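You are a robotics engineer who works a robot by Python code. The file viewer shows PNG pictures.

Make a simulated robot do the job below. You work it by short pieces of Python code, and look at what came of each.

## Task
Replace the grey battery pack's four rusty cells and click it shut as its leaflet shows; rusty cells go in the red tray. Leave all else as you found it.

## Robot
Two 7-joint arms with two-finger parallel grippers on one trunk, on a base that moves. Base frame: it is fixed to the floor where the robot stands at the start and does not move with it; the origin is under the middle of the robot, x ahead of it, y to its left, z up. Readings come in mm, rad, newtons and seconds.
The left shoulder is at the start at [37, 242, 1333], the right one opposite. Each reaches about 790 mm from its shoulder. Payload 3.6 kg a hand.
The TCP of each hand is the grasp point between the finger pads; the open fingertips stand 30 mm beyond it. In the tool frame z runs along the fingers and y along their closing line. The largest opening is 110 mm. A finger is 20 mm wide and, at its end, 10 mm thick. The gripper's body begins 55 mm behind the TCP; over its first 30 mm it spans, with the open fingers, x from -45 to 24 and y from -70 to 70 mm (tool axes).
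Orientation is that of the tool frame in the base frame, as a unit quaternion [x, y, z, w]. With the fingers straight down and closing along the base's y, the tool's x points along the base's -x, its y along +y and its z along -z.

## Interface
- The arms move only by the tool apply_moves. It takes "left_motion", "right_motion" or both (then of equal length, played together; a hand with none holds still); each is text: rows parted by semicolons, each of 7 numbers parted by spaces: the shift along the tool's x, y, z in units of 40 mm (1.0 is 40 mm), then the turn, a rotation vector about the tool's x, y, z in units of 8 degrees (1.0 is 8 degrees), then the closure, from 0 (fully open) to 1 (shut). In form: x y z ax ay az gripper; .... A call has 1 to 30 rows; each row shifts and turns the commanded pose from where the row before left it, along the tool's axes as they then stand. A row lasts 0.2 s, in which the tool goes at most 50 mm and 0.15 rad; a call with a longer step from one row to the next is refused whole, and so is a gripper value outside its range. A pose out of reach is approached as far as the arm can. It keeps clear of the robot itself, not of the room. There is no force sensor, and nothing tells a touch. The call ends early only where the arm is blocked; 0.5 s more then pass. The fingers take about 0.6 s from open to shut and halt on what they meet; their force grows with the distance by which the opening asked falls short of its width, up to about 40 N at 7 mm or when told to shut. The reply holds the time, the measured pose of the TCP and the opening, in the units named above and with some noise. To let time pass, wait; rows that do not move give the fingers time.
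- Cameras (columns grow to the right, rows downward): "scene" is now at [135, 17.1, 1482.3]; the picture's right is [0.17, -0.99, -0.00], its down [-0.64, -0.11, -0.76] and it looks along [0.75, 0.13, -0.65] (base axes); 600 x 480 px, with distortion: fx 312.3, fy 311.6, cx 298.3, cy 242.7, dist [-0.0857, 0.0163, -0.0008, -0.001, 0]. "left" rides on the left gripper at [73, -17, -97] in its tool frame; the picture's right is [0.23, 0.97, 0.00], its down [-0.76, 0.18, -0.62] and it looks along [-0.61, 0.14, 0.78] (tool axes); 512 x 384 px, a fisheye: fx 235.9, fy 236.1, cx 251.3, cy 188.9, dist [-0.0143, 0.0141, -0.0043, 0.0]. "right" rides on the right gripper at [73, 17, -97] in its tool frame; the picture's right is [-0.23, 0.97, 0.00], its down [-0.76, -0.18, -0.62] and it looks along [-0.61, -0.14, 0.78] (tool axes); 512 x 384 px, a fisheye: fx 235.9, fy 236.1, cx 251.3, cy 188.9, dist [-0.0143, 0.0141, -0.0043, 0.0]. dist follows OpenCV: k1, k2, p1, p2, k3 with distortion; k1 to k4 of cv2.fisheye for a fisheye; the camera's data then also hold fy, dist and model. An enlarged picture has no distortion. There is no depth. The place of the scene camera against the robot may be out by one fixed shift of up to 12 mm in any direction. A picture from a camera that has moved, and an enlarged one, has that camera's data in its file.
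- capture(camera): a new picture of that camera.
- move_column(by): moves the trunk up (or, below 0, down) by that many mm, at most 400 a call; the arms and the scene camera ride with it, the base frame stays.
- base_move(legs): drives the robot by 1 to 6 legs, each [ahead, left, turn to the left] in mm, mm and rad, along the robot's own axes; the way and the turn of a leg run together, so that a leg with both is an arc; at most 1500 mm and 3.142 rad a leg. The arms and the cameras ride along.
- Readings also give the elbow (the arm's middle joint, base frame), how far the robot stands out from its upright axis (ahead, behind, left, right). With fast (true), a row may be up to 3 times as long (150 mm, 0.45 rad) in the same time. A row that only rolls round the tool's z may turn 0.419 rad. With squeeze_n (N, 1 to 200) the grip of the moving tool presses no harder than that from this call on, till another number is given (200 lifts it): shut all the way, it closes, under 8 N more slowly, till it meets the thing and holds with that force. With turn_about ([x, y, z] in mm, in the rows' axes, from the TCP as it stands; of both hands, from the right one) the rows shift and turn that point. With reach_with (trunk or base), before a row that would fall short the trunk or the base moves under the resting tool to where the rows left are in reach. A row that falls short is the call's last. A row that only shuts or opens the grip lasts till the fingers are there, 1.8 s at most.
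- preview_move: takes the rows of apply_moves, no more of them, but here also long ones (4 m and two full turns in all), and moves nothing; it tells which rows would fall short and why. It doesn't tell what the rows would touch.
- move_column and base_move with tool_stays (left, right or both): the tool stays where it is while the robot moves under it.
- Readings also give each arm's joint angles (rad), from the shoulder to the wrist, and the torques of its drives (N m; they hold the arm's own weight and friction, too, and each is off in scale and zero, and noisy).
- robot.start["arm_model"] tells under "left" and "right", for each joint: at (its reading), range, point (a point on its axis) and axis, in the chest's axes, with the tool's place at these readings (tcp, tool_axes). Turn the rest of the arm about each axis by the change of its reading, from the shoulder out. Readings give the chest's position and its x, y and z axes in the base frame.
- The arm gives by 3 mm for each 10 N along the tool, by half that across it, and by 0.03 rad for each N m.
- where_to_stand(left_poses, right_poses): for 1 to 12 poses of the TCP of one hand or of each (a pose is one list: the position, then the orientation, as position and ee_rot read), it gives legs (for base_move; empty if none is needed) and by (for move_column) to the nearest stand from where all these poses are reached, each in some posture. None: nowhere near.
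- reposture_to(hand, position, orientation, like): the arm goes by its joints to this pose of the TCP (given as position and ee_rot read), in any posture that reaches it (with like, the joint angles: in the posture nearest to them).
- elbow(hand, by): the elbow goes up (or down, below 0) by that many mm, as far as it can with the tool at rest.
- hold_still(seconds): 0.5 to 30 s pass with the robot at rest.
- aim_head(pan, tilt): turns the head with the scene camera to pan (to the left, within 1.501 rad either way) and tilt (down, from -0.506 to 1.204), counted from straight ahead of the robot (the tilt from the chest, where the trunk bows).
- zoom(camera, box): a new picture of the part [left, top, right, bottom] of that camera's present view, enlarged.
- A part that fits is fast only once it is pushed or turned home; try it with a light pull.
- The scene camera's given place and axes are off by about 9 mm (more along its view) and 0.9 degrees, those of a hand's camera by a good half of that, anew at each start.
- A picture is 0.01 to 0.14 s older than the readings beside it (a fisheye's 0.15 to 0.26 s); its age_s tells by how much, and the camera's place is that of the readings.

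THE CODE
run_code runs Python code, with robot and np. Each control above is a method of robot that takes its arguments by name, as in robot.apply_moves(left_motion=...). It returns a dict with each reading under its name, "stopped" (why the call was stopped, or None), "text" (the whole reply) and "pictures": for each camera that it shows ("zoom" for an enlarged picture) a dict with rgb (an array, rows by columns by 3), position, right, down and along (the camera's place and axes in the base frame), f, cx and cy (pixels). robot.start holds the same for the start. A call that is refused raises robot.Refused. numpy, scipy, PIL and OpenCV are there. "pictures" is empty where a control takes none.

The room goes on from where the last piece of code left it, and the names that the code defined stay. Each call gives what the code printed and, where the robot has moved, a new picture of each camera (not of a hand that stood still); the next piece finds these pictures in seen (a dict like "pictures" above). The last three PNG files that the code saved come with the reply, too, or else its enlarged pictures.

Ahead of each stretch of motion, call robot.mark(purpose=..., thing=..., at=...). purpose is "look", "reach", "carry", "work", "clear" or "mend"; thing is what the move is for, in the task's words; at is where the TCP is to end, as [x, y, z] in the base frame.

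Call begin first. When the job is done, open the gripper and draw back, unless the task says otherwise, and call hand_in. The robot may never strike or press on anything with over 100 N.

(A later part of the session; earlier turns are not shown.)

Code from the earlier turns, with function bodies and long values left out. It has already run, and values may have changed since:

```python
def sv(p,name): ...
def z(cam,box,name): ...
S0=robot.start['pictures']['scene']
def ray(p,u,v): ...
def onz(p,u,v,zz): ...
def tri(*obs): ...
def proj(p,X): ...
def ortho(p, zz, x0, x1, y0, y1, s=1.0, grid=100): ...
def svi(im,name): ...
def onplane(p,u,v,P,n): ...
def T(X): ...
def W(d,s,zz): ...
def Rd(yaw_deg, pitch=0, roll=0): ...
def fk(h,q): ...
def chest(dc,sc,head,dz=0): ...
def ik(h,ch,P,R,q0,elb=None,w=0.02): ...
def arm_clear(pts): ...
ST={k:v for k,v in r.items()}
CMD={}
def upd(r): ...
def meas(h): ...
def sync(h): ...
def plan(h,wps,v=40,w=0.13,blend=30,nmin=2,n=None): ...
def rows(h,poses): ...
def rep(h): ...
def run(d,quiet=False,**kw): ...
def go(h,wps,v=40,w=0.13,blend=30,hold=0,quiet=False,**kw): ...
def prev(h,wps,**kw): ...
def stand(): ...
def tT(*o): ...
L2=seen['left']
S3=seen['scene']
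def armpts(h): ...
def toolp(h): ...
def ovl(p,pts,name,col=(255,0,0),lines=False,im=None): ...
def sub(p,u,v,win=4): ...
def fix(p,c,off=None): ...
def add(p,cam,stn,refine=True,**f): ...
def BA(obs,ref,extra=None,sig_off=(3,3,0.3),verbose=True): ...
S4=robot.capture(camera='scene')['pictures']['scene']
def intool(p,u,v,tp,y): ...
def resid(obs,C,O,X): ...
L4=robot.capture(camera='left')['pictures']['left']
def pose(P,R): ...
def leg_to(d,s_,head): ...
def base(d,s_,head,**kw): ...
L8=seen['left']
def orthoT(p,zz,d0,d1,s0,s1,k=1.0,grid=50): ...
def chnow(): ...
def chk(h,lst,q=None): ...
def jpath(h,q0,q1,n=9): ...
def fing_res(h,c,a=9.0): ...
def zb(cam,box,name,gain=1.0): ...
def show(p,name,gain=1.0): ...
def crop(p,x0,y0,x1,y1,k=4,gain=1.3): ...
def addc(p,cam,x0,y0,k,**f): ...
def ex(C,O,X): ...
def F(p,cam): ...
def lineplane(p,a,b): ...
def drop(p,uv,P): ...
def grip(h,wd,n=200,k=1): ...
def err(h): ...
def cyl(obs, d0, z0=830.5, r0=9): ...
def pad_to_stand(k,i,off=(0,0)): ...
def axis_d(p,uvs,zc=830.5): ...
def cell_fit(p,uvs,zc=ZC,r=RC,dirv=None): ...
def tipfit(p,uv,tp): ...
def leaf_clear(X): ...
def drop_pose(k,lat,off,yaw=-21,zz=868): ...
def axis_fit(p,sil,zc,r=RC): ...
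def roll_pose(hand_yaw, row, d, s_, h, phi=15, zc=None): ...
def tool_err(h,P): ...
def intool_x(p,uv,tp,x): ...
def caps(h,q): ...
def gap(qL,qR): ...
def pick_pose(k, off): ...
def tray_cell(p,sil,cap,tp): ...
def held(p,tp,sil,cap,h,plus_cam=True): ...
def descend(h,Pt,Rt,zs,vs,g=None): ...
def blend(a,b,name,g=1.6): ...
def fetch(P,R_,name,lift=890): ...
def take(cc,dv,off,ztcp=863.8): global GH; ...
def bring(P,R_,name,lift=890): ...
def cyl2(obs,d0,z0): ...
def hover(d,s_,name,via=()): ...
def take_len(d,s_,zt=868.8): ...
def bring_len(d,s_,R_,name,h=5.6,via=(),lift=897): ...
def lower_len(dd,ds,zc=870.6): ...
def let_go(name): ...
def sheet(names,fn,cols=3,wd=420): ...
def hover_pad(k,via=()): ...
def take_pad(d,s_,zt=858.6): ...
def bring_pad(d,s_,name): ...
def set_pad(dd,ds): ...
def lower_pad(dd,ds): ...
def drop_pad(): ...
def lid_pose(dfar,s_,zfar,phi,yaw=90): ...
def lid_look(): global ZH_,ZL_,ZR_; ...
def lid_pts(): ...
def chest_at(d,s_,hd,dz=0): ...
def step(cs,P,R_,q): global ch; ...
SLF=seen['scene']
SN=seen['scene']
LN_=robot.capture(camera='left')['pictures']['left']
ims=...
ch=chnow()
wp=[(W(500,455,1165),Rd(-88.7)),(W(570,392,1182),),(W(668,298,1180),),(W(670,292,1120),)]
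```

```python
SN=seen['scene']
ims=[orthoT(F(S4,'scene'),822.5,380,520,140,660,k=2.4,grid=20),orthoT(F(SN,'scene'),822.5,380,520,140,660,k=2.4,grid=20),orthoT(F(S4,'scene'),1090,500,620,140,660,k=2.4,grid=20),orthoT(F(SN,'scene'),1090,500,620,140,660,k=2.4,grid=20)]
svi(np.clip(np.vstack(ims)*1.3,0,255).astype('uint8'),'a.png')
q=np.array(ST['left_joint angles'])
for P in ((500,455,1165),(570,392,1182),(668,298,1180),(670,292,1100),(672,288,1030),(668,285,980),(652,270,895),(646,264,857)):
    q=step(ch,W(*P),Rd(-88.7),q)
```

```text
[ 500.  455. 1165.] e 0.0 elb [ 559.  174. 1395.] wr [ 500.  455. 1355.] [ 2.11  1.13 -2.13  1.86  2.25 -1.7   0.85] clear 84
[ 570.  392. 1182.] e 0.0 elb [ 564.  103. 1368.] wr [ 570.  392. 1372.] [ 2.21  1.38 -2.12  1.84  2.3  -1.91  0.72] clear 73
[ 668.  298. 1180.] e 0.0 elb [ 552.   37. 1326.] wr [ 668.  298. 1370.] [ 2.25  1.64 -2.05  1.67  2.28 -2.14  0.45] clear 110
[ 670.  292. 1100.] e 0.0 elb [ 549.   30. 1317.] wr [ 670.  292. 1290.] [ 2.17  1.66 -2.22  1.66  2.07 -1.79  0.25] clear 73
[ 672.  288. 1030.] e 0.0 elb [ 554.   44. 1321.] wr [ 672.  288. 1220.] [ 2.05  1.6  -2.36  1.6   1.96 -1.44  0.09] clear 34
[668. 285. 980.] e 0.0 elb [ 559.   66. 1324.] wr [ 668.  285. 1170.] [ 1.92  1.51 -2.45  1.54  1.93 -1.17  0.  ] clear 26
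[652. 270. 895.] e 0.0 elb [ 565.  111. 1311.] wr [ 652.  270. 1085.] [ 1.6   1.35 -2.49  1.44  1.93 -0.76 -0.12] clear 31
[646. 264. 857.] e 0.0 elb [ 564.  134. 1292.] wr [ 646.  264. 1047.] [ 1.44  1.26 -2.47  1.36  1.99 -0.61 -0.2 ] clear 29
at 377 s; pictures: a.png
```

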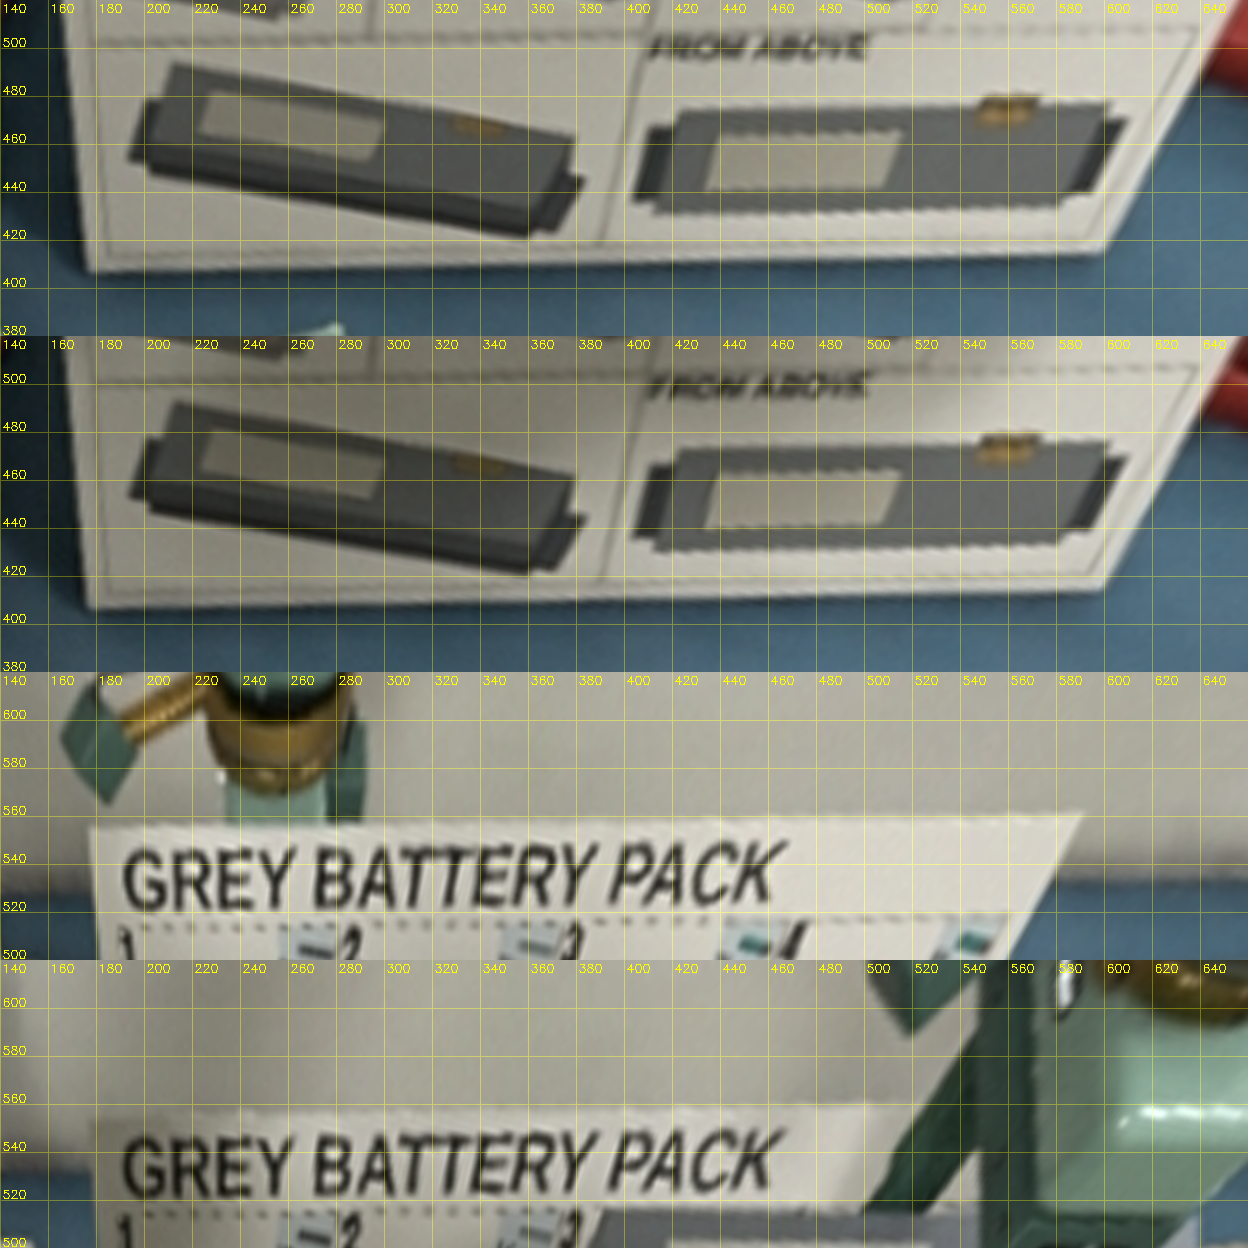

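```python
RP=Rd(-88.7)
wp=[(W(490,462,1168),RP),(W(565,395,1180),),(W(668,300,1178),),(W(671,290,1060),),(W(668,284,980),),(W(652,268,900),),(W(648,265,880),)]
x=plan('left',wp,v=36,blend=32)
pv=robot.preview_move(left_motion=rows('left',x))['text']; print(len(x),pv)
print([round(leaf_clear(a[0]+W(dd,0,-35))) for a in x[:12] for dd in (-30,30)])
if pv.startswith('every row'):
    run({'left':x+[x[-1]]})
    upd(robot.hold_still(seconds=0.5)); rep('left')
    LN_=robot.capture(camera='left')['pictures']['left']
    ims=[orthoT(F(L4,'left'),824,540,760,60,420,k=2.5,grid=20),orthoT(F(LN_,'left'),824,540,760,60,420,k=2.5,grid=20)]
    svi(np.clip(np.vstack(ims)*1.8,0,255).astype('uint8'),'a.png')
```

```text
18 every row is in reach
[133, 82, 124, 73, 108, 62, 88, 56, 73, 62, 62, 75, 61, 93, 70, 114, 78, 129, 70, 128, 67, 127, 82, 136]
left t=380.7 at [649.  266.3 878.9] err [ 1.   1.3 -1.1] rot [ 0.    0.   -0.24] w 59.7 elb [ 560.  106. 1295.] q [1.333, 1.368, -2.203, 1.422, 1.869, -0.771, -0.103] stop None
left t=381.2 at [648.9 266.2 879. ] err [ 0.9  1.2 -1. ] rot [ 0.16  0.03 -0.09] w 59.7 elb [ 560.  106. 1295.] q [1.335, 1.368, -2.203, 1.422, 1.871, -0.773, -0.103] stop None
at 381 s; pictures: scene, left, a.png
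```

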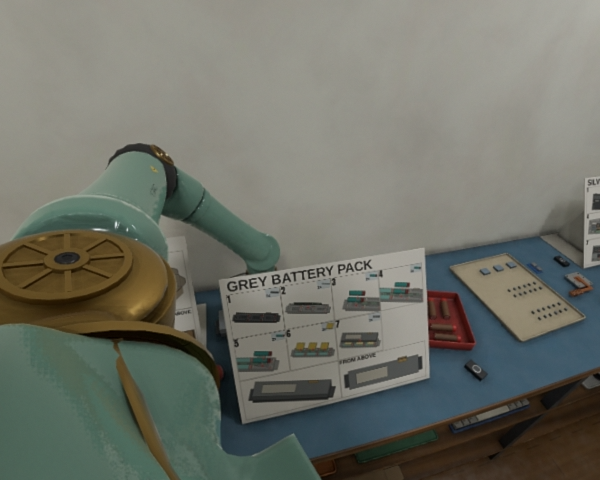

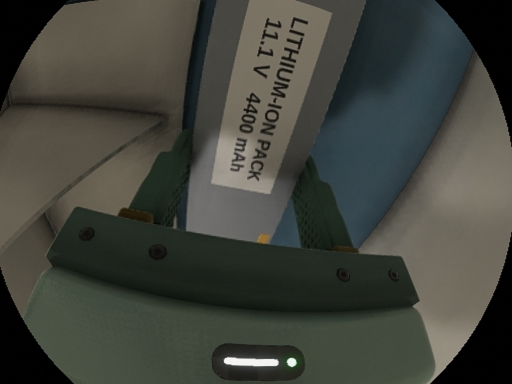

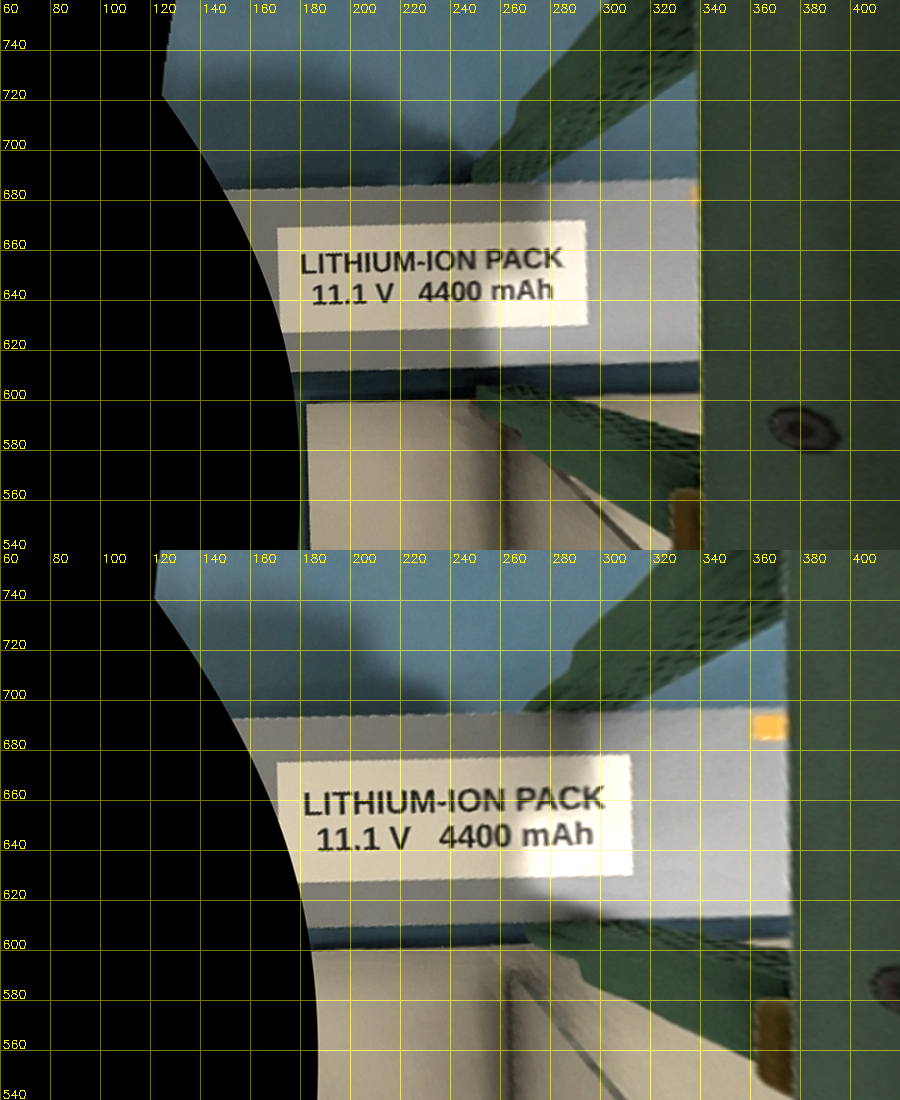

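```python
Pd=W(647.0,263.8,856.0)
go('left',[(Pd+[0,0,6],),(Pd,)],v=7,blend=2,hold=1)
robot.mark(purpose='clear',thing='battery pack',at=list(W(560,400,1185)))
run({'left':[(Pd+[0,0,0.5],RP,68.5)]*3},squeeze_n=200)
upd(robot.hold_still(seconds=0.5))
a=zb('left',[150,10,360,210],'a.png',1.6)
```

```text
left t=382.4 at [646.3 266.7 858.3] err [-0.7  2.9  2.3] rot [-0.03  0.16 -0.24] w 59.7 elb [ 563.  121. 1282.] q [1.26, 1.309, -2.197, 1.351, 1.915, -0.702, -0.162] stop None
left t=383.4 at [647.2 266.1 855.4] err [ 0.2  2.3 -1.1] rot [-0.03  0.16 -0.24] w 68.7 elb [ 558.  120. 1278.] q [1.255, 1.306, -2.197, 1.347, 1.918, -0.696, -0.166] stop None
at 384 s; pictures: scene, left, a.png
```

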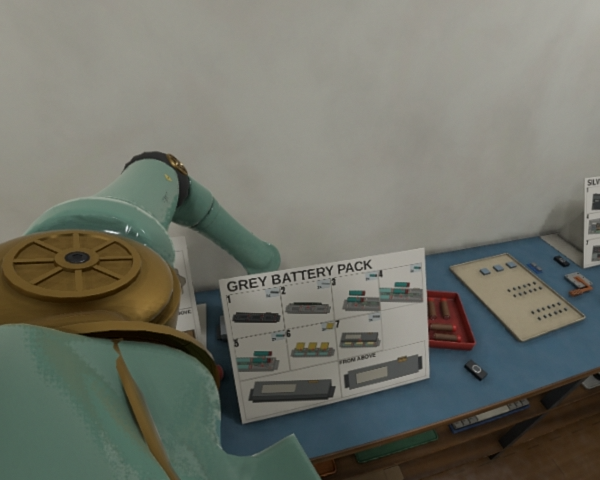

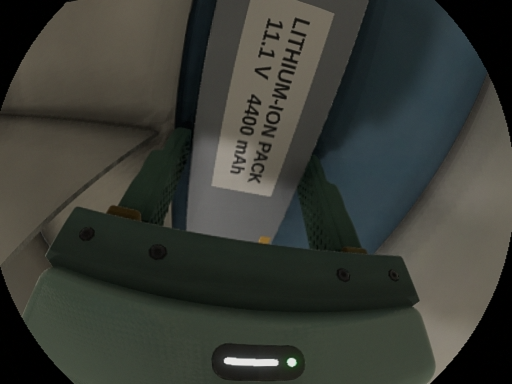

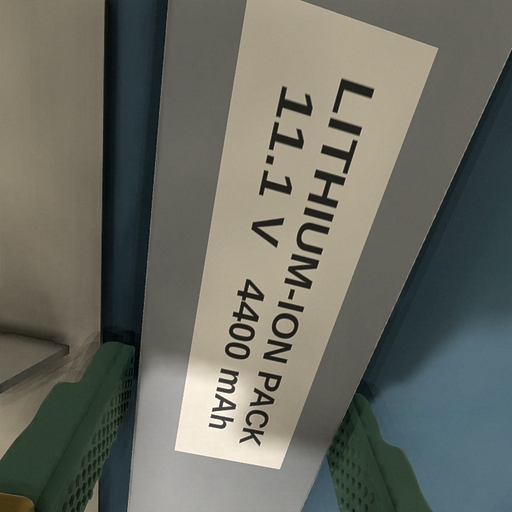

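```python
wp=[(W(647.5,264,895),None,68.5),(W(668,284,980),None,76),(W(671,290,1060),None,76),(W(668,300,1180),None,84),(W(600,350,1190),None,100)]
x=plan('left',wp,v=38,blend=22)
pv=robot.preview_move(left_motion=rows('left',x))['text']; print(len(x),pv)
if pv.startswith('every row'):
    run({'left':x+[x[-1]]})
    upd(robot.hold_still(seconds=0.5))
    LN_=robot.capture(camera='left')['pictures']['left']
    uv=proj(F(LN_,'left'),np.array([W(646,262,840)]))[0]; print(uv)
    zb('left',[uv[0]-95,max(uv[1]-95,0),uv[0]+95,max(uv[1]-95,0)+190],'a.png',1.6)
    zb('scene',[410,240,600,392],'b.png',1.4)
    ims=[orthoT(F(L2,'left'),851,540,780,60,560,k=2,grid=20),orthoT(F(LN_,'left'),851,540,780,60,560,k=2,grid=20)]
    svi(np.clip(np.vstack(ims)*1.6,0,255).astype('uint8'),'c.png')
```

```text
12 every row is in reach
left t=386.9 at [ 600.4  351.  1190.8] err [0.4 1.  0.8] rot [0.19 0.29 0.26] w 99.7 elb [ 558.   69. 1340.] q [1.707, 1.531, -1.515, 1.833, 2.344, -2.122, 0.712] stop None
[288.13  30.51]
at 387 s; pictures: scene, left, a.png, b.png, c.png
```

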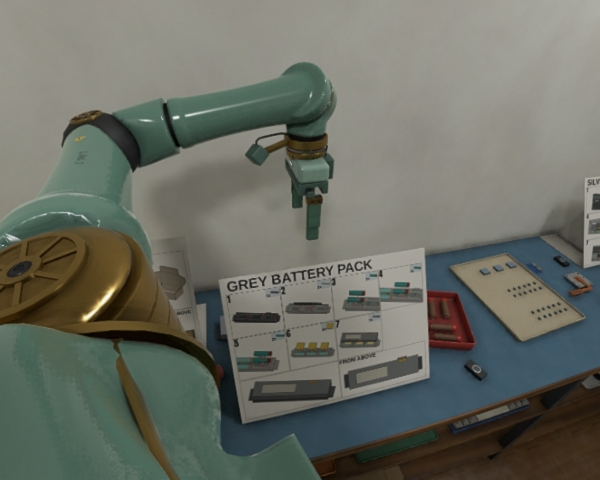

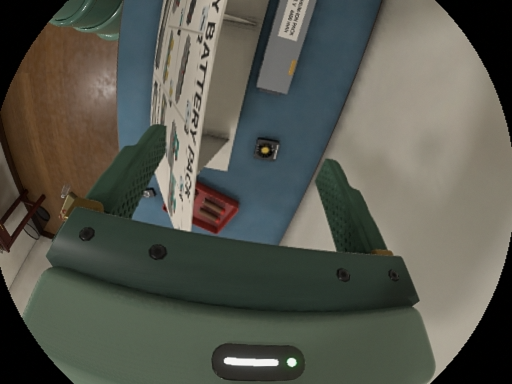

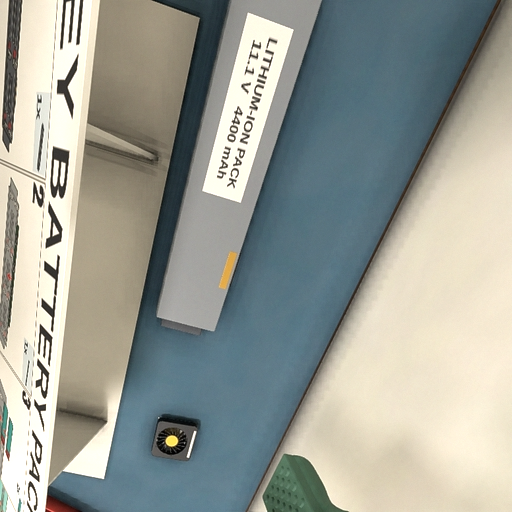

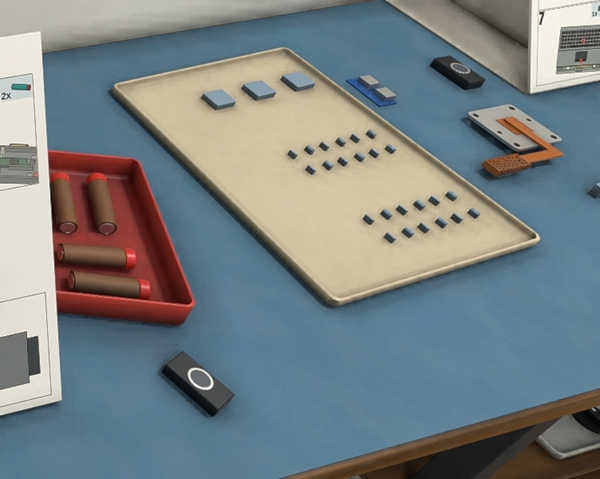

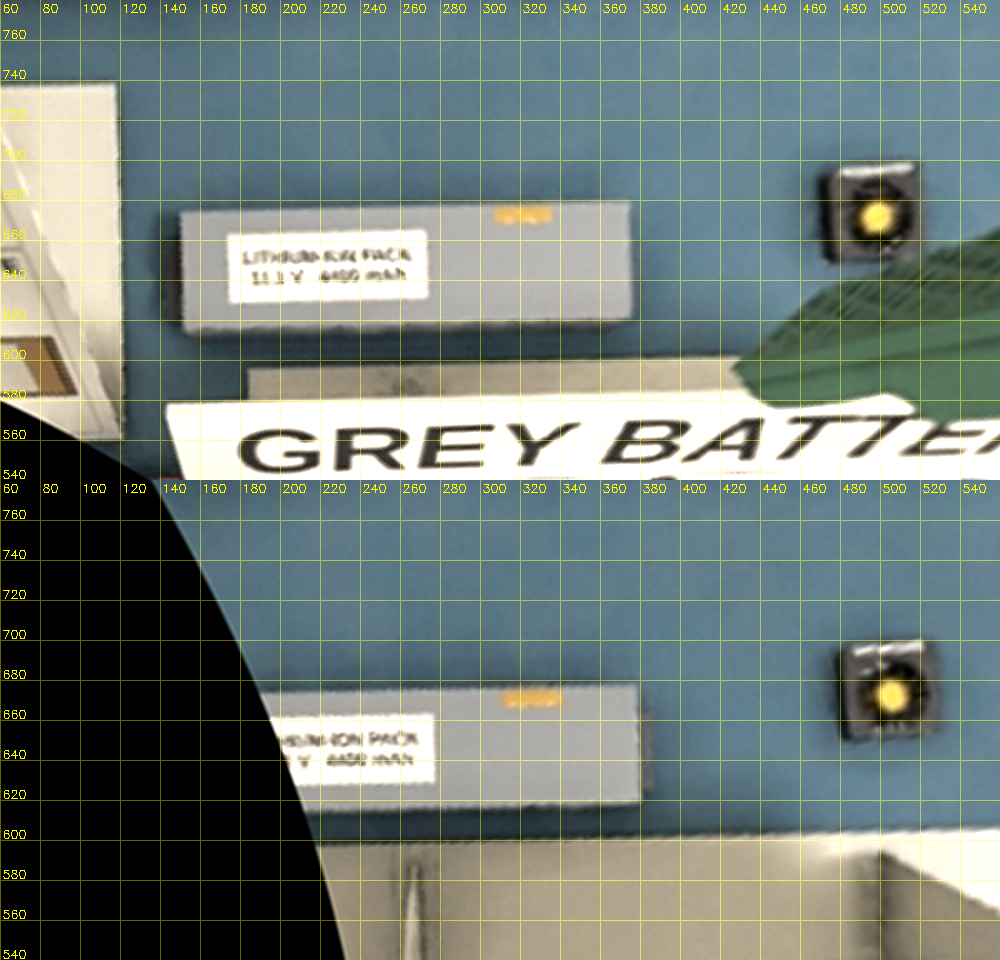

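Request:
hand_in()

```text
Handed in.
```

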